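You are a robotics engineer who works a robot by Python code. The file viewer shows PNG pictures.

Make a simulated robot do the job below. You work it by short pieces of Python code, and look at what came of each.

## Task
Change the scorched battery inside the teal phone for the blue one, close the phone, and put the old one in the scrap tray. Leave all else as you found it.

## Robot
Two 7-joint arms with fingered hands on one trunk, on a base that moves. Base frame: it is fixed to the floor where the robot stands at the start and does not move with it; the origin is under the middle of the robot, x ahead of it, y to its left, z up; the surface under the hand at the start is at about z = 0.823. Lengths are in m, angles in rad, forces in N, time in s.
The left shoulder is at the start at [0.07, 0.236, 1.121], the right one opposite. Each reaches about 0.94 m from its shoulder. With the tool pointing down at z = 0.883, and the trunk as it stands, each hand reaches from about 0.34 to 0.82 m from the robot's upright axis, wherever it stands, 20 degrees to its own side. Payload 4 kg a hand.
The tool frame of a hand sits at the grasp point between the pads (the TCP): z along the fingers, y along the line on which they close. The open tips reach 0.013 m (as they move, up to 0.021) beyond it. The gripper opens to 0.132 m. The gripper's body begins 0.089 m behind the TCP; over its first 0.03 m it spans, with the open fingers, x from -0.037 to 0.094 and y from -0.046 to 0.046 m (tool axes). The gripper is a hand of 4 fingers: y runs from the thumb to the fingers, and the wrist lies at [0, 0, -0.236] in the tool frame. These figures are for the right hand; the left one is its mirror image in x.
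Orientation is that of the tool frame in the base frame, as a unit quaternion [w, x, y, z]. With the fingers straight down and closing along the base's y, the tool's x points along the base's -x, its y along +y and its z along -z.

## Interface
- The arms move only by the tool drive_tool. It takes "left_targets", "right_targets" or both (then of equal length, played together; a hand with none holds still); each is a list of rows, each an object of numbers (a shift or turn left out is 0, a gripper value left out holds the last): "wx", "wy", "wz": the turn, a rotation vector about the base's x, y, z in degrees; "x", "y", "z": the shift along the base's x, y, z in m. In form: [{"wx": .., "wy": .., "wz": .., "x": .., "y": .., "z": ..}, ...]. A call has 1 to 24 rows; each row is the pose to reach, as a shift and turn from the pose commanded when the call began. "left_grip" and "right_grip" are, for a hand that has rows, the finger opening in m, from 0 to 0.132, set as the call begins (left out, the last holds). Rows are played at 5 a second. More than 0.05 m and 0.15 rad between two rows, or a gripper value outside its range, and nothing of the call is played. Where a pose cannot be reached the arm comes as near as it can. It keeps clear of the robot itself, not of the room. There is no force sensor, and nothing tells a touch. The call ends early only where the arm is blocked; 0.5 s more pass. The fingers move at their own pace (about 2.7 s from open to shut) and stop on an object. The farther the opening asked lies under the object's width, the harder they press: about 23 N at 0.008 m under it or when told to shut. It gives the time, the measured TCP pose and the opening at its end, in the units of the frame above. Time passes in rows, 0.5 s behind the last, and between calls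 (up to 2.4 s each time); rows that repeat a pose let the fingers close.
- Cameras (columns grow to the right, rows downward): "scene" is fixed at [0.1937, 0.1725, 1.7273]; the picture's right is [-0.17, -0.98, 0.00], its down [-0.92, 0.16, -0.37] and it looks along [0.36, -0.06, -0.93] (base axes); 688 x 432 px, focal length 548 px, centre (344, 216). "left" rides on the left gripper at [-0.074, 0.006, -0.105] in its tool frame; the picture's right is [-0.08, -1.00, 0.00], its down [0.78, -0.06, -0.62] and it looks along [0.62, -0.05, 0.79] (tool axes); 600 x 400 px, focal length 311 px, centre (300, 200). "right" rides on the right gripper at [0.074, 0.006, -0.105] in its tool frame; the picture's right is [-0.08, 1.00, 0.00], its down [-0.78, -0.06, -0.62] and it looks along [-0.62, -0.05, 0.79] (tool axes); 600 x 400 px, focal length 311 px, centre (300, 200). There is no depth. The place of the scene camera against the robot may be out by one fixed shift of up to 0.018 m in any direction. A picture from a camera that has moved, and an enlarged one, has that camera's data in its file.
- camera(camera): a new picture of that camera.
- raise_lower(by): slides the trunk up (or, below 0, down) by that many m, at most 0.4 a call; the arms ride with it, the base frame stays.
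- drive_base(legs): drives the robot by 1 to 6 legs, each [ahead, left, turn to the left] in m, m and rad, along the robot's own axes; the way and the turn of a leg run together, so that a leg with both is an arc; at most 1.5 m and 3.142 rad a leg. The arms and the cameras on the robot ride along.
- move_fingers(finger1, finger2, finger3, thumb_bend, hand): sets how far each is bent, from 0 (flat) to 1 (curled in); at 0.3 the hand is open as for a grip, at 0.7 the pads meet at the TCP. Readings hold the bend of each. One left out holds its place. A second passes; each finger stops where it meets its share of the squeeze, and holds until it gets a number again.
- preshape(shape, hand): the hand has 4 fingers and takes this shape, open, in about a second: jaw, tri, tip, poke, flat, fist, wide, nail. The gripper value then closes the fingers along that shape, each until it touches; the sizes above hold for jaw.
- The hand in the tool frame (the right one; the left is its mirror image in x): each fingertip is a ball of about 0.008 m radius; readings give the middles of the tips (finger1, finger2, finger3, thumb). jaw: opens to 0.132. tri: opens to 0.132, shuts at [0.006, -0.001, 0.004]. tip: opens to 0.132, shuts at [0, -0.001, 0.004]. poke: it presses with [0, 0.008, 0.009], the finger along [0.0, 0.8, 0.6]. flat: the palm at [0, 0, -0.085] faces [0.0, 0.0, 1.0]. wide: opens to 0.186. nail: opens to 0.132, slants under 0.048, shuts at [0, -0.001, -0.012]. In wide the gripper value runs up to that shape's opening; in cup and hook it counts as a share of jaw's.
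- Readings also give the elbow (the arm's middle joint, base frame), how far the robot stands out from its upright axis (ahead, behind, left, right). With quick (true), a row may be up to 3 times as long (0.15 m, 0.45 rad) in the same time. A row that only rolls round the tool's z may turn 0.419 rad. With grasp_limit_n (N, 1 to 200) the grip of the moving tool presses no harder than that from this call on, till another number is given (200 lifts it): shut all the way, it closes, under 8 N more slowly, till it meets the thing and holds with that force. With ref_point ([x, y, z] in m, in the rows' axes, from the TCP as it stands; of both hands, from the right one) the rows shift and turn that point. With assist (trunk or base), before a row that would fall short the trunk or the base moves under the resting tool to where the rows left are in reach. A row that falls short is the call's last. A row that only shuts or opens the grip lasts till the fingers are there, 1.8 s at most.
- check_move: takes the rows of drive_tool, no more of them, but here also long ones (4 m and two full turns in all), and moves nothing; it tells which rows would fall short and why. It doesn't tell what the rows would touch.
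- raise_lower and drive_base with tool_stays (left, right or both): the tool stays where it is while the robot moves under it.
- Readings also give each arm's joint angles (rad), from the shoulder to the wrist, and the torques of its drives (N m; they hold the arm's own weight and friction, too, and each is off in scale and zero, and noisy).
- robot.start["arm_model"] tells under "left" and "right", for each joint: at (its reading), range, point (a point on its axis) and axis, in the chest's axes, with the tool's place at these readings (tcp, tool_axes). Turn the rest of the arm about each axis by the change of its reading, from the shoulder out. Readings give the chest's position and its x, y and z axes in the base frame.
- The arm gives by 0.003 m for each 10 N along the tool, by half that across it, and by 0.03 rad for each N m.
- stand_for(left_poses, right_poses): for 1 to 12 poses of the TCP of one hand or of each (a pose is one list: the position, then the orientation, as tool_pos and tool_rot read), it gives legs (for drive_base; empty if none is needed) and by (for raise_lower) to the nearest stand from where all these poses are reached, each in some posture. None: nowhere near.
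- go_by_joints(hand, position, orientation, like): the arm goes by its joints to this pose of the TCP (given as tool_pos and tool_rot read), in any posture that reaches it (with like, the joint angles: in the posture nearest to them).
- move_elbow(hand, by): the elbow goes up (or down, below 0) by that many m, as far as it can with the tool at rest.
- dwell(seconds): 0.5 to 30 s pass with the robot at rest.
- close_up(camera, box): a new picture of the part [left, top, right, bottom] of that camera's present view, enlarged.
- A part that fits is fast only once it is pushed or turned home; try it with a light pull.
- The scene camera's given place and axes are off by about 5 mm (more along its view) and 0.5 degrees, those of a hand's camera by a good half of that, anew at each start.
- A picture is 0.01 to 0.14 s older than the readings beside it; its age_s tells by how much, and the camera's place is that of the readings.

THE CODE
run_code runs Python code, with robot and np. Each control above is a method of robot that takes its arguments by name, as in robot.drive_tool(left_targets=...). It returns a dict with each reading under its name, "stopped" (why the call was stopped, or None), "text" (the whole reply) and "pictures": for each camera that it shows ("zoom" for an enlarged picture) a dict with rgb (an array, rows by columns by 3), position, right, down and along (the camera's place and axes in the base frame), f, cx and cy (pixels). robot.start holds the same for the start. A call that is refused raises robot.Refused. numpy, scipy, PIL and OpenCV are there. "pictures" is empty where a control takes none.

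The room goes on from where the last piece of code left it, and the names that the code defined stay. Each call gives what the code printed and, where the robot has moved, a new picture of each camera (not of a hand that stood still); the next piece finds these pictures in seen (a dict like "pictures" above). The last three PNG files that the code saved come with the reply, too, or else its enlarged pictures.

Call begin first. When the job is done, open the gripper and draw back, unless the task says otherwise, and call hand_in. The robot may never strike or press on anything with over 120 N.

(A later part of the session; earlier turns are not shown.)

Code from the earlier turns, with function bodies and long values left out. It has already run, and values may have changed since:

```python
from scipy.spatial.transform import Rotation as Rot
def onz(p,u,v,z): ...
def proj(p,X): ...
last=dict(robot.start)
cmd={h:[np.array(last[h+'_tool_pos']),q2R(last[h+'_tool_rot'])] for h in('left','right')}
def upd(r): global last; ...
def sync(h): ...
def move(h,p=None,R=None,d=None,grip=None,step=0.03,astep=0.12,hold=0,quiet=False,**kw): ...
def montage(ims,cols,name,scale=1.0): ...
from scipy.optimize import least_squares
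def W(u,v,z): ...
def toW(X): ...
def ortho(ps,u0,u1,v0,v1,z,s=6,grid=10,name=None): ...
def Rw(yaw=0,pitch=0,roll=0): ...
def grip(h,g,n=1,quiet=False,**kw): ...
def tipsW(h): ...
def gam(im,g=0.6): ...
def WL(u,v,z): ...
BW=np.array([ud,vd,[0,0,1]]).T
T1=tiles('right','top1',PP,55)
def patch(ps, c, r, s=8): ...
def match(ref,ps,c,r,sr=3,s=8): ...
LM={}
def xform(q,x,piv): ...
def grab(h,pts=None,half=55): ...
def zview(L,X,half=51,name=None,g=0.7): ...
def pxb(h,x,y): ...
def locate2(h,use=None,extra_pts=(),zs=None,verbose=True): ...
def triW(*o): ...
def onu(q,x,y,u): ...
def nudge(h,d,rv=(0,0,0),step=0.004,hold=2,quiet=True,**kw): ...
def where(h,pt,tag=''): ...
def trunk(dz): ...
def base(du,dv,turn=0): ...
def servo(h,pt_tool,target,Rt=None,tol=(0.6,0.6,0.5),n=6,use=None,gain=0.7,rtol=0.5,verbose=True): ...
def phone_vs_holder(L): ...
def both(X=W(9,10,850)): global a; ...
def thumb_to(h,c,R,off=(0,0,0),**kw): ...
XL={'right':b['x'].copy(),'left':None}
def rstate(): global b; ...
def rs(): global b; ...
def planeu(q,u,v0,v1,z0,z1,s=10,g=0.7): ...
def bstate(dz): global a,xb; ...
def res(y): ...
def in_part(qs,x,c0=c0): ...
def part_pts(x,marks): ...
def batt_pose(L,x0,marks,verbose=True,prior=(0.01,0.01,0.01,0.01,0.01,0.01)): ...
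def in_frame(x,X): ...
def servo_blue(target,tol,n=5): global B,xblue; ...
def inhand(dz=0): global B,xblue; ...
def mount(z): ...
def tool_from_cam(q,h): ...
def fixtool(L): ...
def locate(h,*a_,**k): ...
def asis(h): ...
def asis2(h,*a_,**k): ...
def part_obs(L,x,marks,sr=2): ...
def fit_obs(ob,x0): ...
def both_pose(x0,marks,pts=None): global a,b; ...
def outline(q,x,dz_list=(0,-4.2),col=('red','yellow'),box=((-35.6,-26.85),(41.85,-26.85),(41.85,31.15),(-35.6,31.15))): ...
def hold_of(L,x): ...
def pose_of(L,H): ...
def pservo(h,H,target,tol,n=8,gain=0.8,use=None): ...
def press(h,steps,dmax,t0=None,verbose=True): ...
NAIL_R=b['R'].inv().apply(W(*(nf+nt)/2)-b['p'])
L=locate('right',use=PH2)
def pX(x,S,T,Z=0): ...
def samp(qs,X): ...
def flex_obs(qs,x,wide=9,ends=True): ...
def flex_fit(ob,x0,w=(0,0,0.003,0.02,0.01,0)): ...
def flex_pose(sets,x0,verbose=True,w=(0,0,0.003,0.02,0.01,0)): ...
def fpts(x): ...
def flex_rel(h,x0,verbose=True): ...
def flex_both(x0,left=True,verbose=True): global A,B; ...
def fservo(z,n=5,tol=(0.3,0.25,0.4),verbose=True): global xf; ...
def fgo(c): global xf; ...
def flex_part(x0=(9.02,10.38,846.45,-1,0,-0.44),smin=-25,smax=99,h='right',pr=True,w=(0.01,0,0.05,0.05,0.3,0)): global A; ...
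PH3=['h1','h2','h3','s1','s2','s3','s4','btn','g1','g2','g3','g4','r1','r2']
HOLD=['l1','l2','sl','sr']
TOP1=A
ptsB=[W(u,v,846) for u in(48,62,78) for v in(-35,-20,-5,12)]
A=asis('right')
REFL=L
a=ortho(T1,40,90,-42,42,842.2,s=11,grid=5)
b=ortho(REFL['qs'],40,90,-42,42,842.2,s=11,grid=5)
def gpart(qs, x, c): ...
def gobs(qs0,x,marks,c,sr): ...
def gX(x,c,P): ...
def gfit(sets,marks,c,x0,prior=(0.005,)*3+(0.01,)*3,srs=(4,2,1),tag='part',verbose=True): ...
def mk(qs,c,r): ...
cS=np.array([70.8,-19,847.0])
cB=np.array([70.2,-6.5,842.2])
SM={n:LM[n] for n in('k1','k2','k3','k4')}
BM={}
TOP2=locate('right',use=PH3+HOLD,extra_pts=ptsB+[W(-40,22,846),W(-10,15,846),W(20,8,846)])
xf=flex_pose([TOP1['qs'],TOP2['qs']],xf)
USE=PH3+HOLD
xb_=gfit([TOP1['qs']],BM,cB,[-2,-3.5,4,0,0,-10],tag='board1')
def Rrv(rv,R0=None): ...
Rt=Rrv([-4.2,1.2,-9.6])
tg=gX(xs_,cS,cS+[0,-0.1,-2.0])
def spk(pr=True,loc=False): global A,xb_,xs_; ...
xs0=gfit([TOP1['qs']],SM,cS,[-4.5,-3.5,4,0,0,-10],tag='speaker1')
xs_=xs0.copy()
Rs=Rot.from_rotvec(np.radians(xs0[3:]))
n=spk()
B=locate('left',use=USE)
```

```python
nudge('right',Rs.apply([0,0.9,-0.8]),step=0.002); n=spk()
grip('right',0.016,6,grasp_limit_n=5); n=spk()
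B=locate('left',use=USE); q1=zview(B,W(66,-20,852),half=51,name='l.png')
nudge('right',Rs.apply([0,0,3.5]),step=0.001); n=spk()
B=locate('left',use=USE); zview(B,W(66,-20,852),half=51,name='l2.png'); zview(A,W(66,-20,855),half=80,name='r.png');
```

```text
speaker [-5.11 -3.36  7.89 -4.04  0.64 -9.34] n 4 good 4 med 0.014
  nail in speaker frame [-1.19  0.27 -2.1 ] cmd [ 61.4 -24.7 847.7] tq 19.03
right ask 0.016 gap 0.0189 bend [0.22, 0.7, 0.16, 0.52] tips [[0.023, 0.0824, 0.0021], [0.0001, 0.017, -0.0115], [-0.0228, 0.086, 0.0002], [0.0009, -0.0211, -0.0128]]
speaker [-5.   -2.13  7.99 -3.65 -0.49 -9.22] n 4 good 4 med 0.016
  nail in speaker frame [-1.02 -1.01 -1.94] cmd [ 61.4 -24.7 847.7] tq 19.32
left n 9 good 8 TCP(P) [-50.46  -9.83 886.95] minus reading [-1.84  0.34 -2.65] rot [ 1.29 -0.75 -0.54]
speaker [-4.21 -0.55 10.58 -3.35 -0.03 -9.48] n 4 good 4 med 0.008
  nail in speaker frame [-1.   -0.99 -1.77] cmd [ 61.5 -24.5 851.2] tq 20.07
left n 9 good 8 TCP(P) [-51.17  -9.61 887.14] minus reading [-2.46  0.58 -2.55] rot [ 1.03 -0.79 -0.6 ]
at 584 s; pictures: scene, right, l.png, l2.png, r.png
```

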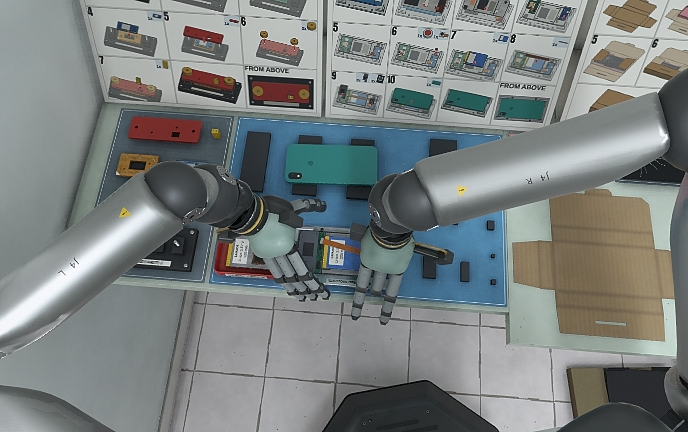

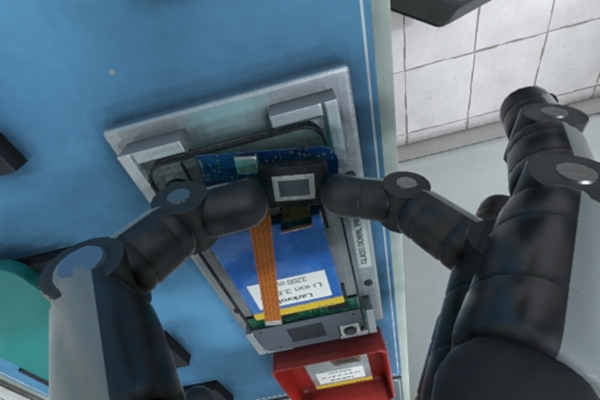

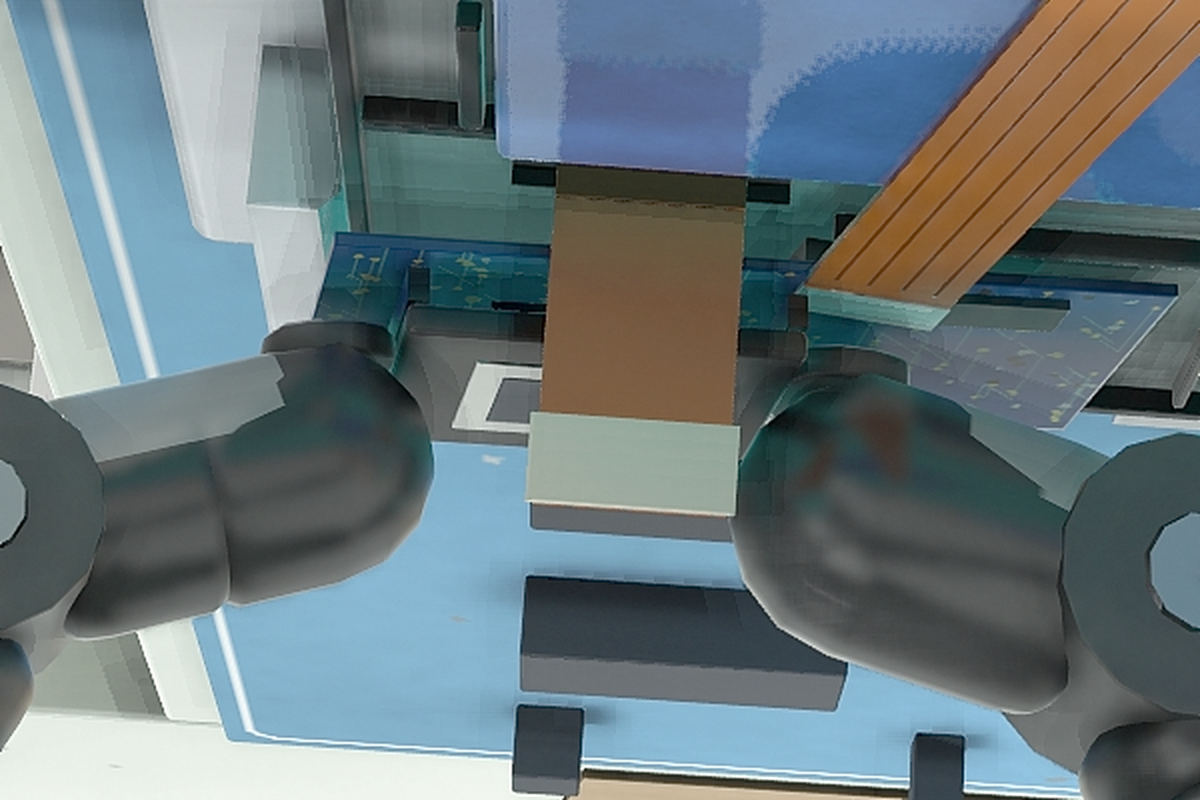

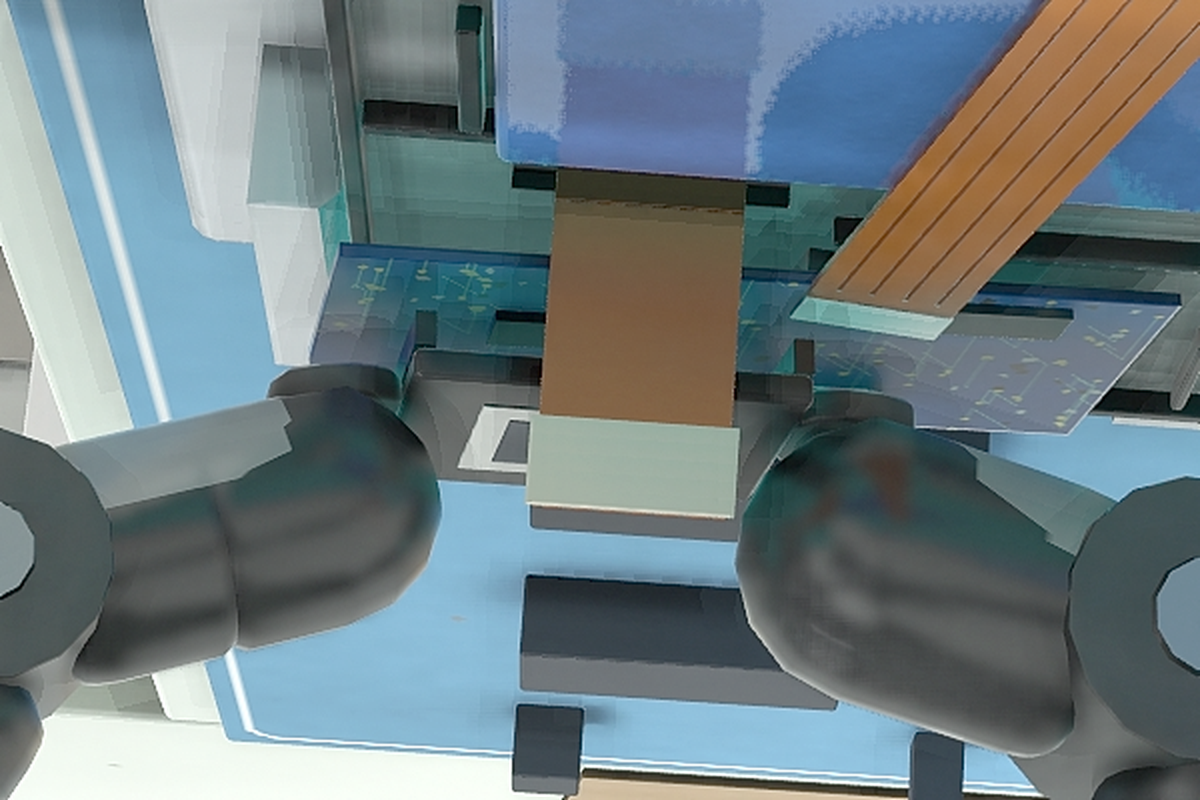

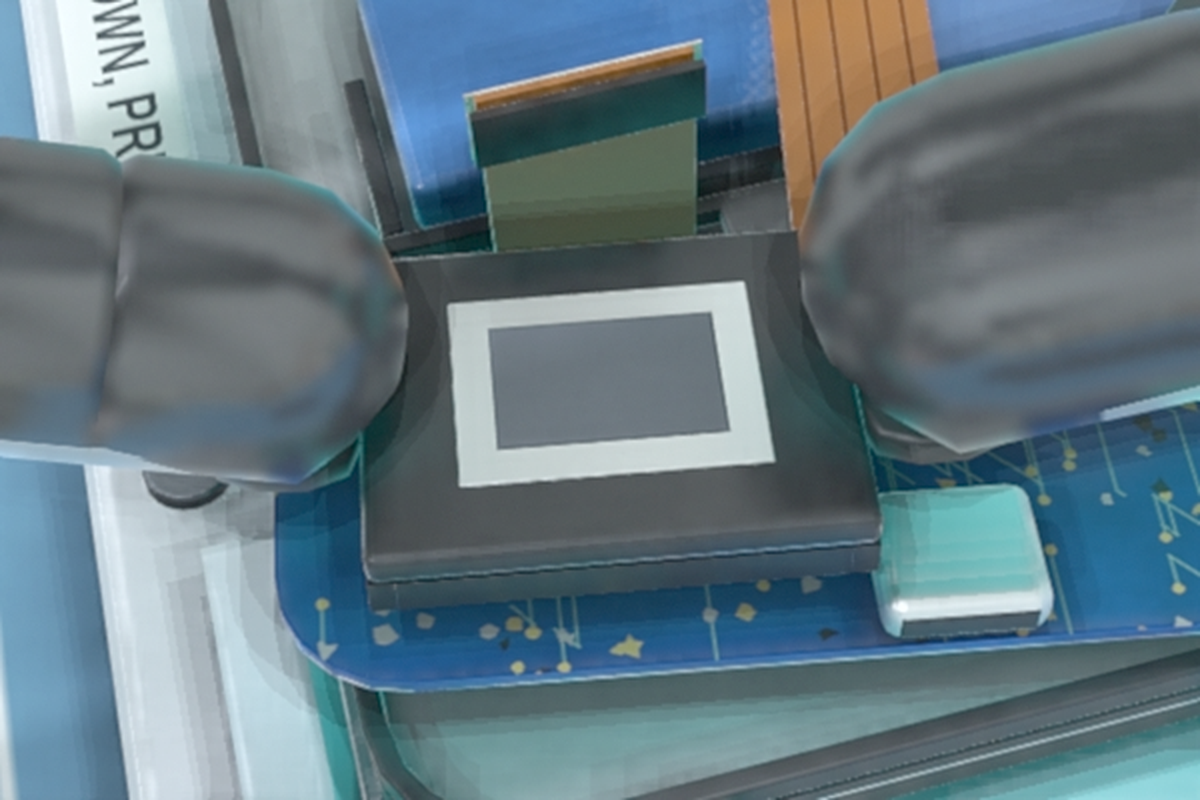

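```python
nudge('right',[2,0,28],step=0.006)
move('right',W(110,0,885),Rrv([-0.8,0.6,0]),quiet=True,hold=2,step=0.015)
xs_[:3]+=[47,24,32]; xs_[3:]=0
n=spk()
HS=(A['R'].inv().apply(W(*(cS+xs_[:3]))-A['p']), A['R'].inv()*Rot.from_matrix(BW@Rot.from_rotvec(np.radians(xs_[3:])).as_matrix()))
a=ortho(TOP2['qs'][0],90,260,-50,170,831.5,s=3.5); b=ortho(A['qs'][0],90,260,-50,170,831.5,s=3.5)
montage([a,b],2,'o.png')
```

```text
speaker [42.71 23.95 45.82 -0.02 -0.65  0.3 ] n 4 good 4 med 0.015
  nail in speaker frame [-0.99 -1.07 -1.78] cmd [110.  -0. 885.] tq 17.78
at 587 s; pictures: scene, right, o.png
```

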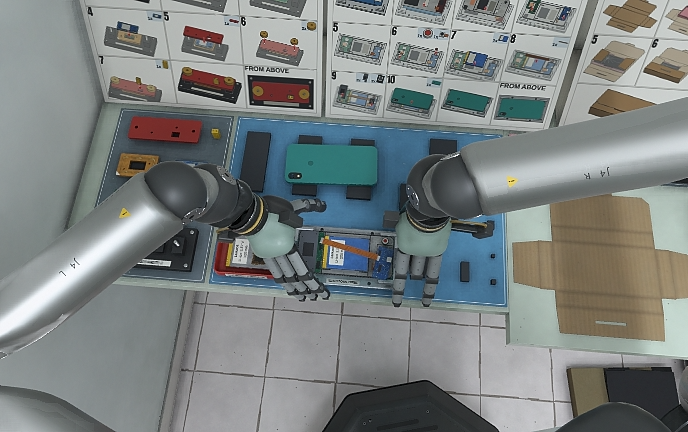

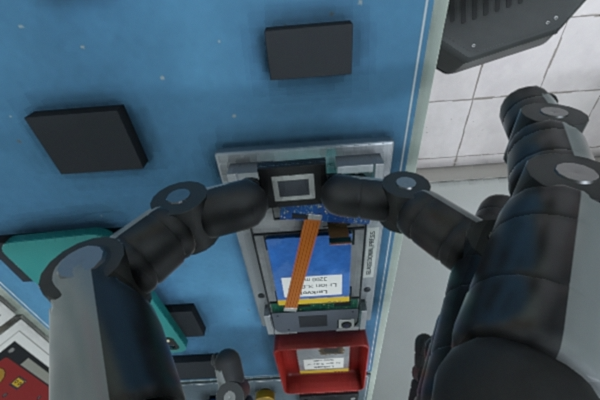

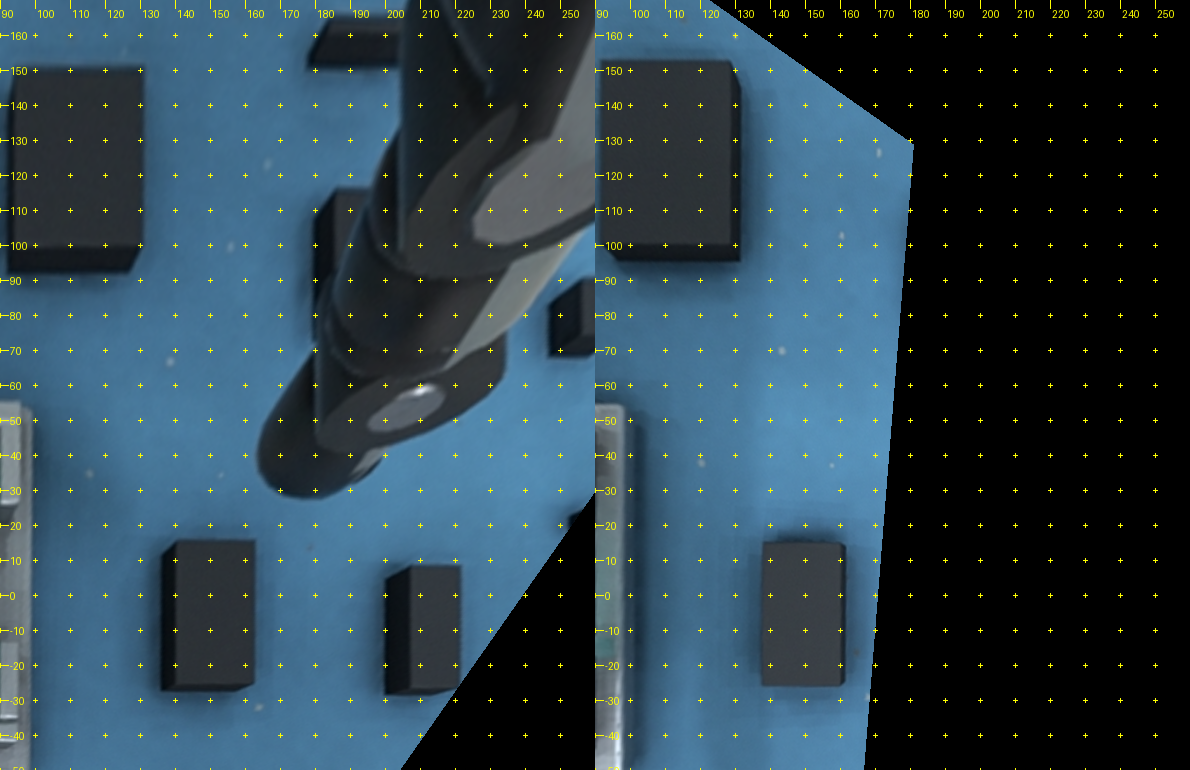

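```python
q=A['qs'][0]
print([np.round(toW(onz(q,u,v,0.823)),1) for u,v in((444,35),(428,140),(412,240))])
move('right',W(148,-5,850),cmd['right'][1],quiet=True,hold=2,step=0.01)
print(np.round([toW(t) for t in tipsW('right')],1) if np.abs(tipsW('right')).max()<5 else tipsW('right'))
xs_[:3]+=[38,-5,-35]; n=spk()
ortho(A['qs'][0],120,180,-40,30,831.5,s=8,name='o.png')
B=asis('left'); zview(B,W(150,-5,845),half=51,name='l.png');
```

```text
[array([150.1, -72.5, 823. ]), array([ 92.1, -74.8, 823. ]), array([  4.7, -77.6, 823. ])]
[[171.9 -86.9 849.3]
 [149.1 -20.9 863.1]
 [126.1 -90.4 851.8]
 [148.7  16.5 861.9]]
speaker [81.54 19.17 10.29 -4.49 -0.9   0.37] n 4 good 4 med 0.01
  nail in speaker frame [-1.16 -1.81 -2.22] cmd [148.  -5. 850.] tq 18.84
at 589 s; pictures: scene, right, o.png, l.png
```

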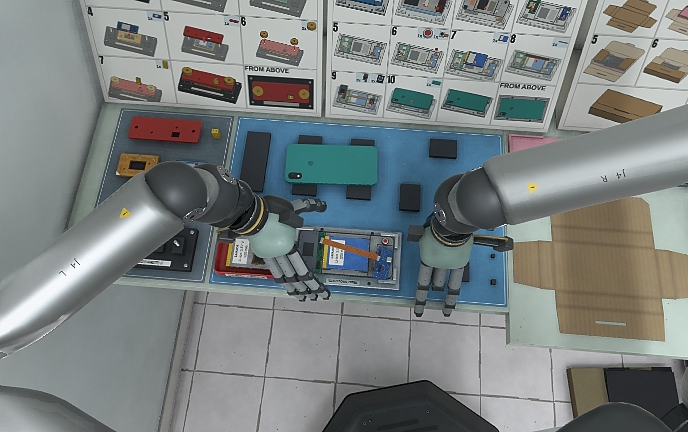

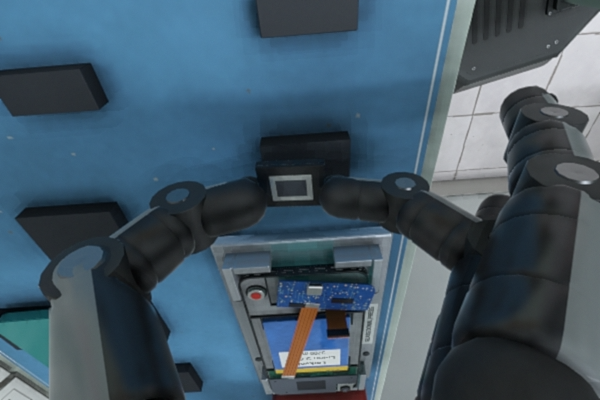

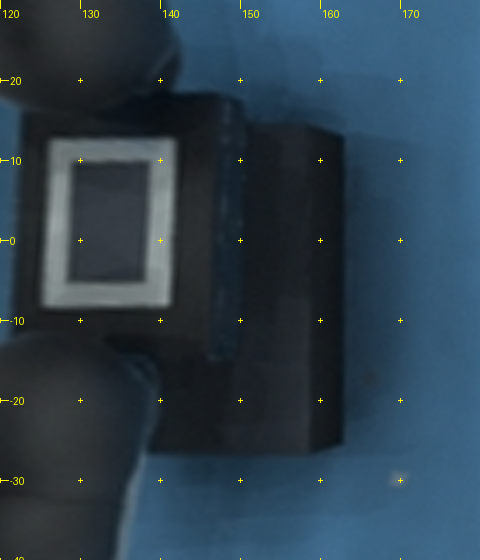

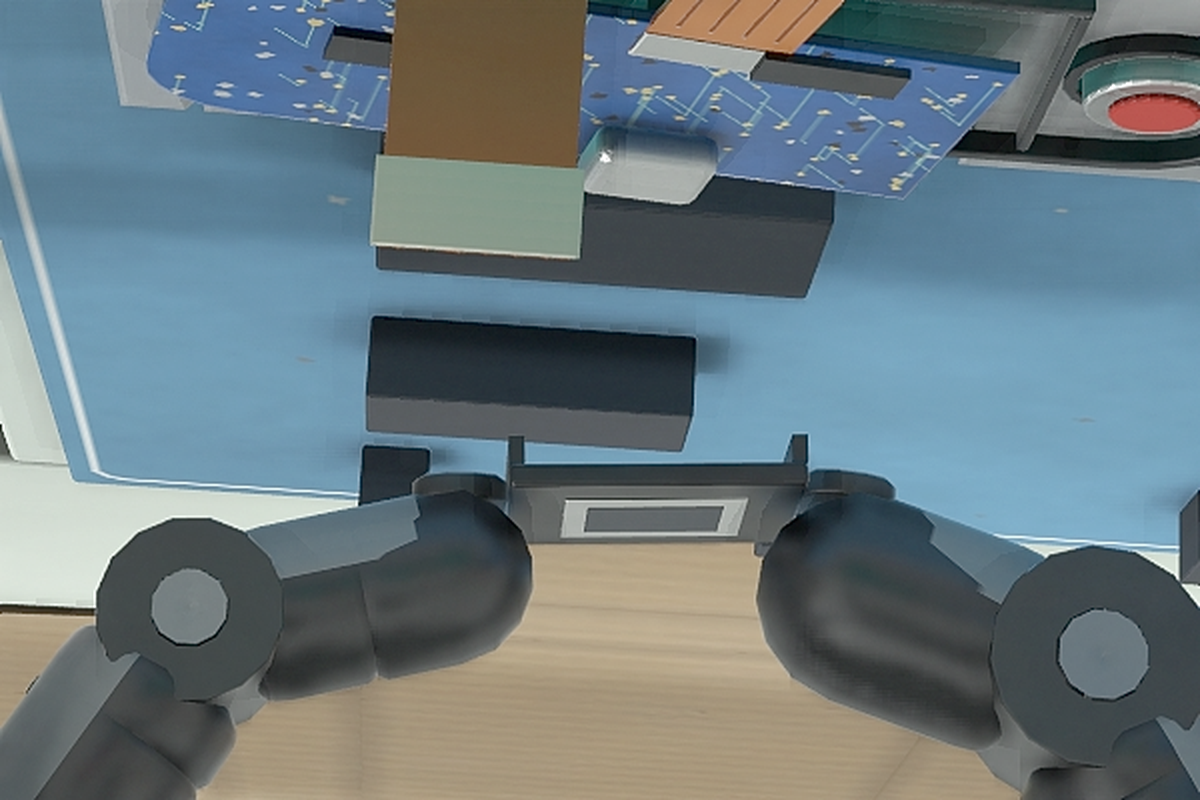

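```python
nudge('right',[-3.5,-6,-14],rv=(3,0,0),step=0.004); xs_[:3]+=[-3.5,-6,-14]; n=spk()
B=asis('left'); zview(B,W(150,-5,835),half=40,name='l.png');
zview(A,W(150,-5,835),half=70,name='r.png');
```

```text
speaker [77.54 12.24 -3.5   1.36 -0.63  0.34] n 4 good 4 med 0.014
  nail in speaker frame [-1.   -1.18 -1.57] cmd [144.5 -11.  836. ] tq 18.7
at 591 s; pictures: scene, right, l.png, r.png
```

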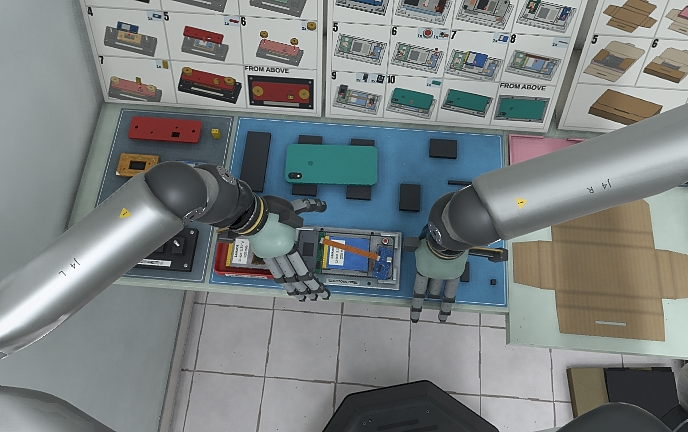

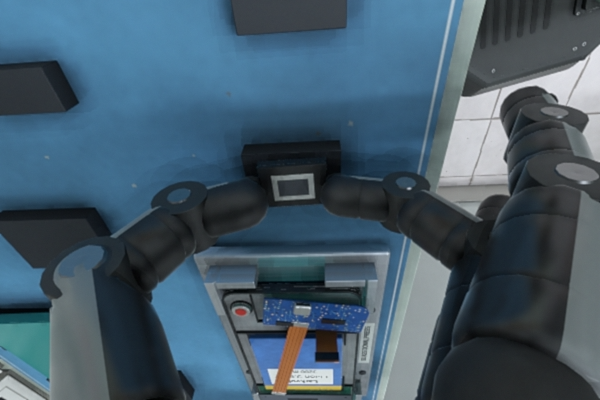

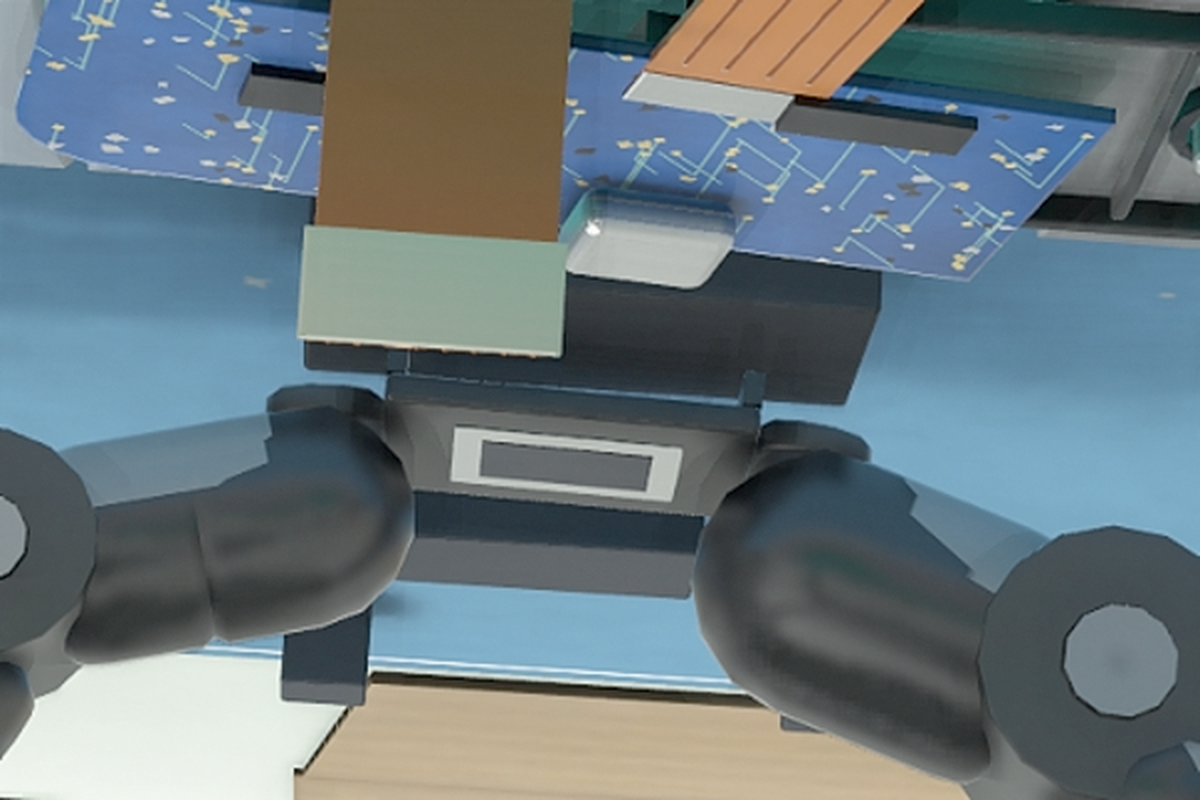

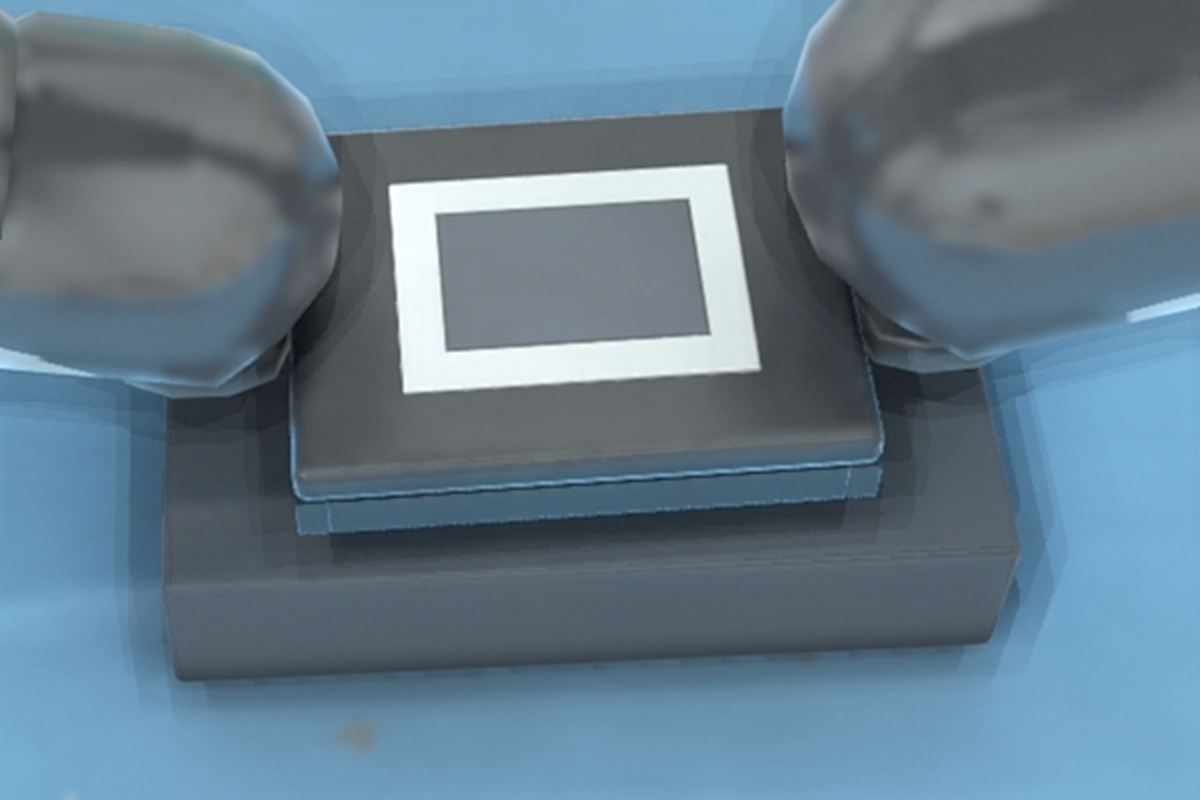

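```python
nudge('right',[0,0,-2.5],rv=(-1.3,0,0),step=0.002); xs_[:3]+=[0,0,-2.5]; n=spk()
ims=[]
for i in range(3):
    B=asis('left'); q=zview(B,W(150,-5,835),half=40); ims.append(gam(q['rgb'],0.55))
    if i<2: nudge('right',[0,0,-1.2],step=0.002); xs_[:3]+=[0,0,-1.2]; n=spk()
montage(ims,2,'m.png')
```

```text
speaker [77.94 13.25 -8.18  1.32 -0.73  0.24] n 4 good 4 med 0.014
  nail in speaker frame [-1.   -1.2  -1.28] cmd [144.5 -11.  833.5] tq 18.26
speaker [76.4  12.62 -8.04  1.04 -0.1   0.25] n 4 good 4 med 0.014
  nail in speaker frame [-1.   -1.24 -1.33] cmd [144.5 -11.  832.3] tq 18.13
speaker [76.93 12.45 -8.06 -0.45  0.63  0.2 ] n 4 good 4 med 0.015
  nail in speaker frame [-1.02 -1.53 -1.65] cmd [144.5 -11.  831.1] tq 17.16
at 593 s; pictures: scene, right, m.png
```

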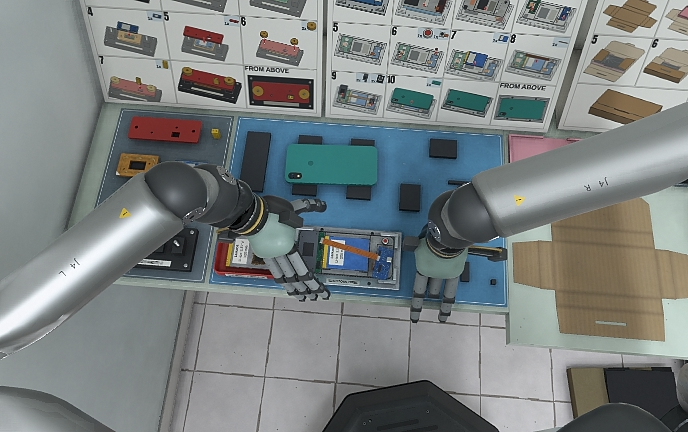

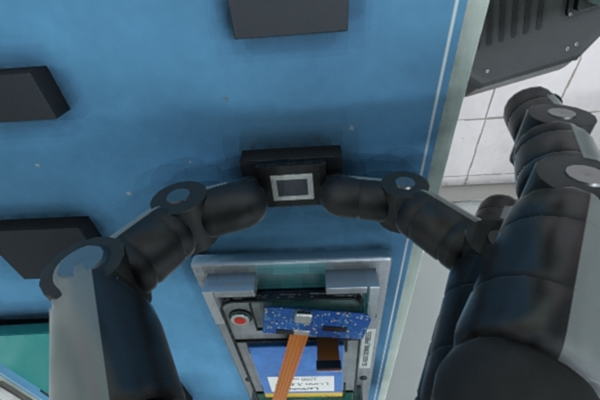

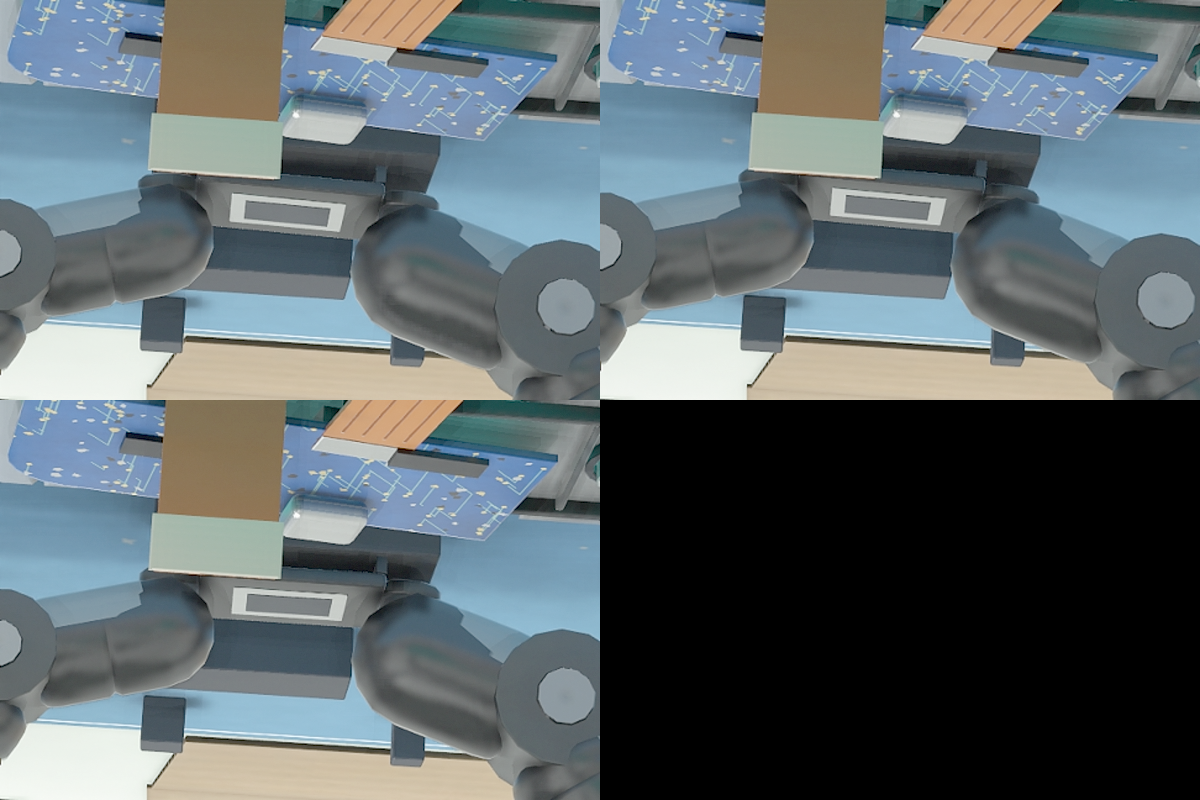

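```python
nudge('right',[0,0,0.5],step=0.002)
grip('right',0.031,5); n=spk()
spkPark=dict(cmd=list(cmd['right']),x=xs_.copy(),n=n)
nudge('right',[0,0,40],step=0.006)
grip('right',0.1,1)
move('right',W(30,-3,890),Rw(90),quiet=True,hold=2)
XL['right']=np.array(TOP1['x'])
ptsAll=[W(u,v,844) for u in(-45,-10,25,45,60,75,88) for v in(-42,-28,-10,10,30,44)]
TOP3=locate('right',use=USE,extra_pts=ptsAll)
xb_=gfit([TOP3['qs']],BM,cB,xb_,tag='board'); xf=flex_pose([TOP3['qs']],[9,10.5,846.5,0,0,-13])
ortho(TOP3['qs'],-90,100,-55,55,843,s=6.5,name='o.png')
zview(TOP3,W(62,-5,846),half=51,name='r.png');
```

```text
right ask 0.031 gap 0.0313 bend [0.02, 0.65, 0.02, 0.5] tips [[0.0234, 0.1001, -0.0102], [-0.0001, 0.0239, -0.011], [-0.0229, 0.102, -0.0126], [-0.0005, -0.0258, -0.0122]]
speaker [78.19 13.22 -8.38 -0.45  0.48  0.25] n 4 good 4 med 0.004
  nail in speaker frame [-1.18 -1.11 -1.74] cmd [144.5 -11.  831.6] tq 18.44
right ask 0.1 gap 0.0991 bend [0.02, 0.4, 0.02, 0.4] tips [[0.0234, 0.1001, -0.0102], [-0.0001, 0.0574, 0.0049], [-0.0229, 0.102, -0.0126], [-0.0004, -0.0589, 0.0035]]
right n 13 good 11 TCP(P) [ 32.51  -2.14 887.52] minus reading [ 2.19 -0.13 -1.08] rot [ 0.86 -0.76 -0.32]
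board [-2.82 -4.91  4.52  0.05 -0.41 -9.7 ] n 10 good 10 med 0.028
flex [  8.44  10.37 845.84   0.36   0.38 -13.68] n 56 ends 2 rms 0.014 stations [-48, -46, -42, -36, -30, -22, -14, 14, 22, 30, 36, 42, 46, 48]
at 601 s; pictures: scene, right, o.png, r.png
```

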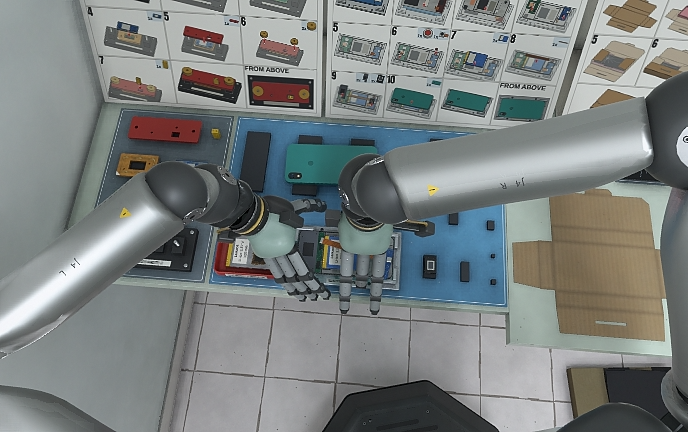

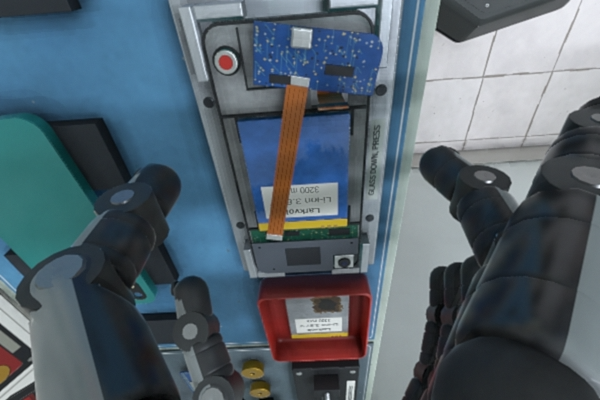

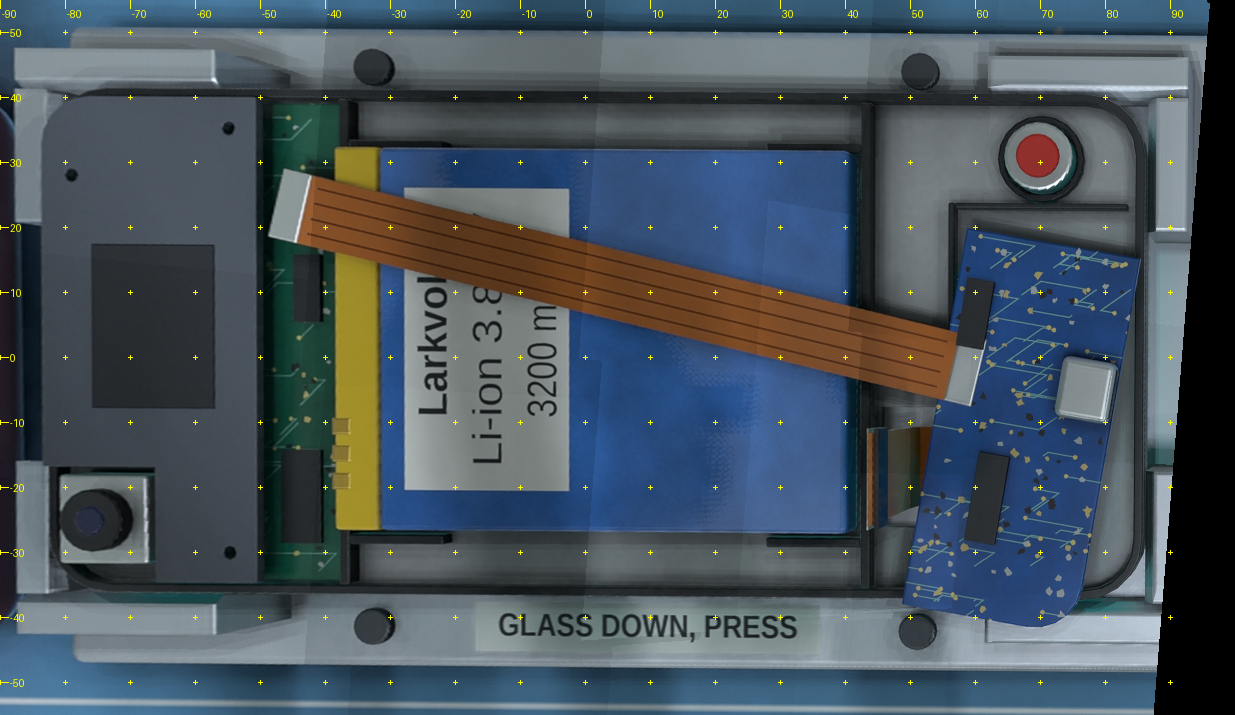

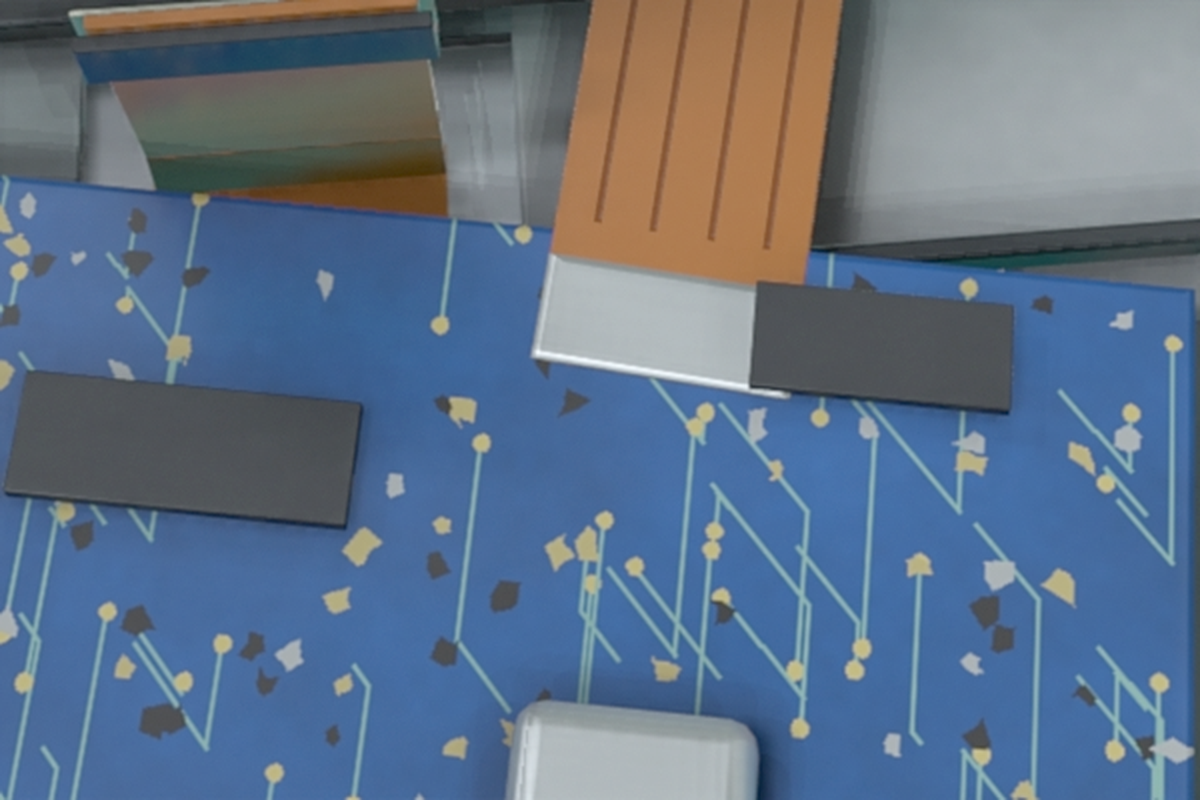

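```python
def newmark(c,r,sets,zr=1.5):
    best=None
    for z in np.arange(c[2]-zr,c[2]+zr+0.01,0.25):
        ref=patch(sets[0],(c[0],c[1],z),r); es=[];sc=[]
        for qs in sets[1:]:
            m=match(ref,qs,(c[0],c[1],z),r,2)
            if m is not None and m[1]>0.65: es.append(np.linalg.norm(m[0])); sc.append(m[1])
        if len(es)>=2:
            v=np.sqrt(np.mean(np.square(es)))+0.2*(len(sets)-1-len(es))
            if best is None or v<best[0]: best=(v,z,np.round(es,2),np.round(sc,2))
    return best
cand={'c1':((56.5,23.3,843),2.6),'c2':((82.6,23.3,843),2.2),'c3':((82,36.5,843),3.5),'c5':((28,32.3,843),2.0),'c6':((28,-27.8,843),2.0),
      'c7':((43.3,32.5,843),2.6),'c8':((43.3,-28,843),2.6),'c9':((-22,-27.6,843),2.0),'c10':((-22,32.4,843),2.0),'c11':((-37,-29,843),2.6),'c12':((-37,33,843),2.6),
      'n1':((-25.5,-20.4,845.6),3),'n2':((-0.4,-20.4,845.6),3),'n3':((-0.4,25.3,845.6),3),'n4':((-12,-12,845.6),4),'n5':((-4,-6,845.6),3.5),'n6':((-20,-5,845.6),4),
      'n7':((41,-26.3,845.6),2.2),'n8':((41,30.7,845.6),2.2),'n9':((-34.5,-15,845.6),3.5)}
for n_,(c_,r_) in cand.items():
    sets=[TOP3['qs'],TOP1['qs'],REFL['qs']]+([T1] if n_[0]=='c' else [])
    bst=newmark(c_,r_,sets,zr=1.0); print(n_,bst)
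    if bst is not None and np.max(bst[2])<0.45: LM[n_]=mk(TOP3['qs'],(c_[0],c_[1],c_[2] if n_[0]=='n' else 0.5*(c_[2]+bst[1])),r_)
NEW=[n_ for n_ in cand if n_ in LM]; print(NEW)
USE=PH3+NEW
# more board marks, from its present pose
qb=gpart(TOP3['qs'],xb_,cB)
ortho(qb,52,88,-40,28,842.2,s=14,grid=5,name='o.png')
for i,(u,v,r) in enumerate([(61,-31,3),(68,-31,3),(76,-29,3.5),(73,-22,3.5),(79,-20,3),(73,-13,3.5),(79,-10,3),(71,-6,3),(61,-17,2.6)]):
    BM['m%d'%i]=mk(qb,(u,v,842.2),r)
for k_ in('n0','n1','n2'): print(k_,match(BM[k_]['ref'],qb,BM[k_]['c'],BM[k_]['r'],2))
```

```text
c1 (np.float64(0.10551548897355977), np.float64(842.25), array([0.1 , 0.13, 0.08]), array([0.99, 0.99, 0.95], dtype=float32))
c2 (np.float64(0.4741068162105003), np.float64(842.0), array([0.11, 0.37]), array([0.98, 0.9 ], dtype=float32))
c3 (np.float64(0.47986960818219787), np.float64(842.0), array([0.15, 0.37]), array([0.99, 0.93], dtype=float32))
c5 (np.float64(0.1700279462636313), np.float64(843.0), array([0.06, 0.29, 0.04]), array([0.99, 0.98, 0.97], dtype=float32))
c6 (np.float64(0.17627748216129008), np.float64(842.25), array([0.09, 0.15, 0.25]), array([0.96, 0.97, 0.95], dtype=float32))
c7 (np.float64(0.3309322692038973), np.float64(842.0), array([0.18, 0.04]), array([0.97, 0.97], dtype=float32))
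c8 None
c9 (np.float64(0.4278830005297366), np.float64(842.0), array([0.11, 0.23, 0.7 ]), array([0.97, 0.93, 0.87], dtype=float32))
c10 (np.float64(0.4022482290148037), np.float64(842.0), array([0.22, 0.18]), array([0.94, 0.9 ], dtype=float32))
c11 (np.float64(1.3743937749371937), np.float64(843.75), array([0.19, 1.65]), array([0.97, 0.72], dtype=float32))
c12 (np.float64(1.3911715945975018), np.float64(844.0), array([0.09, 1.68]), array([0.99, 0.85], dtype=float32))
n1 None
n2 (np.float64(0.25361163162300526), np.float64(846.6), array([0.08, 0.35]), array([0.93, 0.96], dtype=float32))
n3 (np.float64(0.08376263494251657), np.float64(846.6), array([0.07, 0.1 ]), array([0.98, 0.97], dtype=float32))
n4 (np.float64(0.13404536832692157), np.float64(845.85), array([0.03, 0.19]), array([0.98, 0.77], dtype=float32))
n5 (np.float64(0.13777030731999204), np.float64(846.6), array([0.06, 0.19]), array([0.83, 0.73], dtype=float32))
n6 (np.float64(0.11566366404941063), np.float64(846.6), array([0.03, 0.16]), array([0.95, 0.83], dtype=float32))
n7 (np.float64(0.4192686483906538), np.float64(846.6), array([0.58, 0.13]), array([0.96, 0.99], dtype=float32))
n8 (np.float64(0.13369476534669333), np.float64(846.35), array([0.13, 0.14]), array([0.99, 0.97], dtype=float32))
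n9 None
['c1', 'c2', 'c3', 'c5', 'c6', 'c7', 'c10', 'n2', 'n3', 'n4', 'n5', 'n6', 'n8']
n0 (array([0.3285, 0.036 ]), np.float32(0.6514981))
n1 None
n2 (array([-0.6992,  1.6711]), np.float32(0.27695933))
at 601 s; pictures: o.png
```

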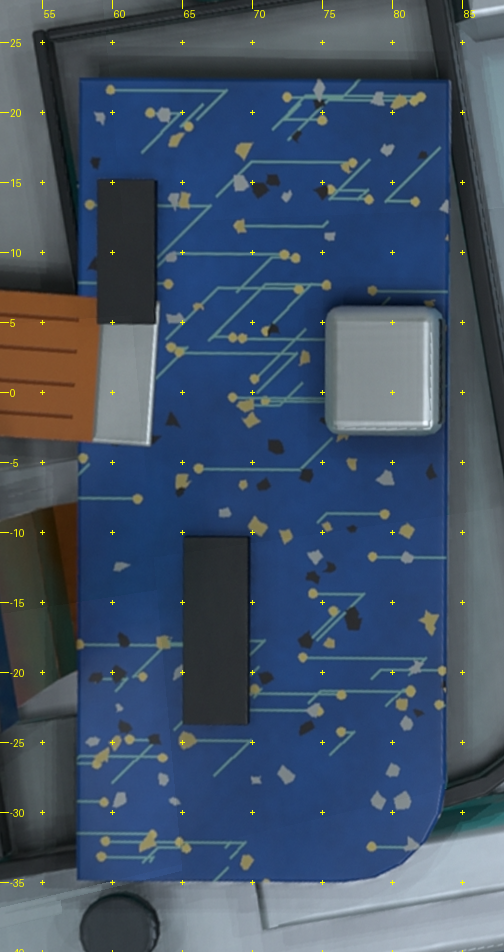

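```python
for k_ in('n0','n1','n2'): BM.pop(k_,None)
USB=np.array([79.7,1.6,842.2])
def brd(pr=True,loc=True,srs=(4,2,1)):
    global A,xb_
    pts=[W(*gX(xb_,cB,l['c'])) for l in BM.values()]
    A=locate('right',use=USE,extra_pts=pts,verbose=False) if loc else asis2('right',pts)
    xb_=gfit([A['qs']],BM,cB,xb_,tag='board',verbose=False,srs=srs)
    n=Rot.from_rotvec(np.radians(xb_[3:])).inv().apply(toW(A['p']+A['R'].apply(NAIL_R))-gX(xb_,cB,USB))
    if pr: print('board',np.round(xb_,2),'g',gfit.good,'| lm',A.get('good'),'| nail-USB',np.round(n,2),'cmd',np.round(toW(cmd['right'][0]),1),'tq',last['right_joint torques'][0])
    return n
move('right',W(70,-5,890),Rw(90),quiet=True)
grip('right',0.013,8)
Rt=Rrv([-0.2,0.4,-9.5])
tg=gX(xb_,cB,USB+[0,0,12]); print(tg)
move('right',W(*(tg+[-2.2,-0.8,-1]))-Rt.apply(NAIL_R),Rt,quiet=True,hold=2,step=0.008)
n=brd()
Rb=Rot.from_rotvec(np.radians([0,0,-9.7]))
nudge('right',Rb.apply(np.array([0,0,5.5])-n),step=0.003); n=brd()
B=locate('left',use=USE); zview(B,W(72,-5,850),half=45,name='l.png'); zview(A,W(74,-5,849),half=70,name='r.png');
```

```text
right ask 0.013 gap 0.0128 bend [0.01, 0.71, 0.0, 0.55] tips [[0.0222, 0.1029, -0.0122], [-0.0001, 0.0152, -0.0113], [-0.0223, 0.1033, -0.0127], [0.0005, -0.0171, -0.0125]]
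[ 78.0221  -5.0314 858.7992]
board [ -2.31  -4.96   5.06   1.37  -1.39 -10.06] g 5 | lm 13 | nail-USB [1.53 4.08 9.13] cmd [ 75.8  -7.3 854.4] tq 19.82
board [ -2.67  -4.93   4.43   0.65  -1.04 -10.09] g 3 | lm 14 | nail-USB [ 1.13 -0.51  6.41] cmd [ 73.6 -11.1 850.8] tq 18.96
left n 14 good 13 TCP(P) [-51.91 -10.33 889.28] minus reading [-4.    1.   -2.62] rot [ 0.96 -0.71 -0.58]
at 609 s; pictures: scene, right, l.png, r.png
```

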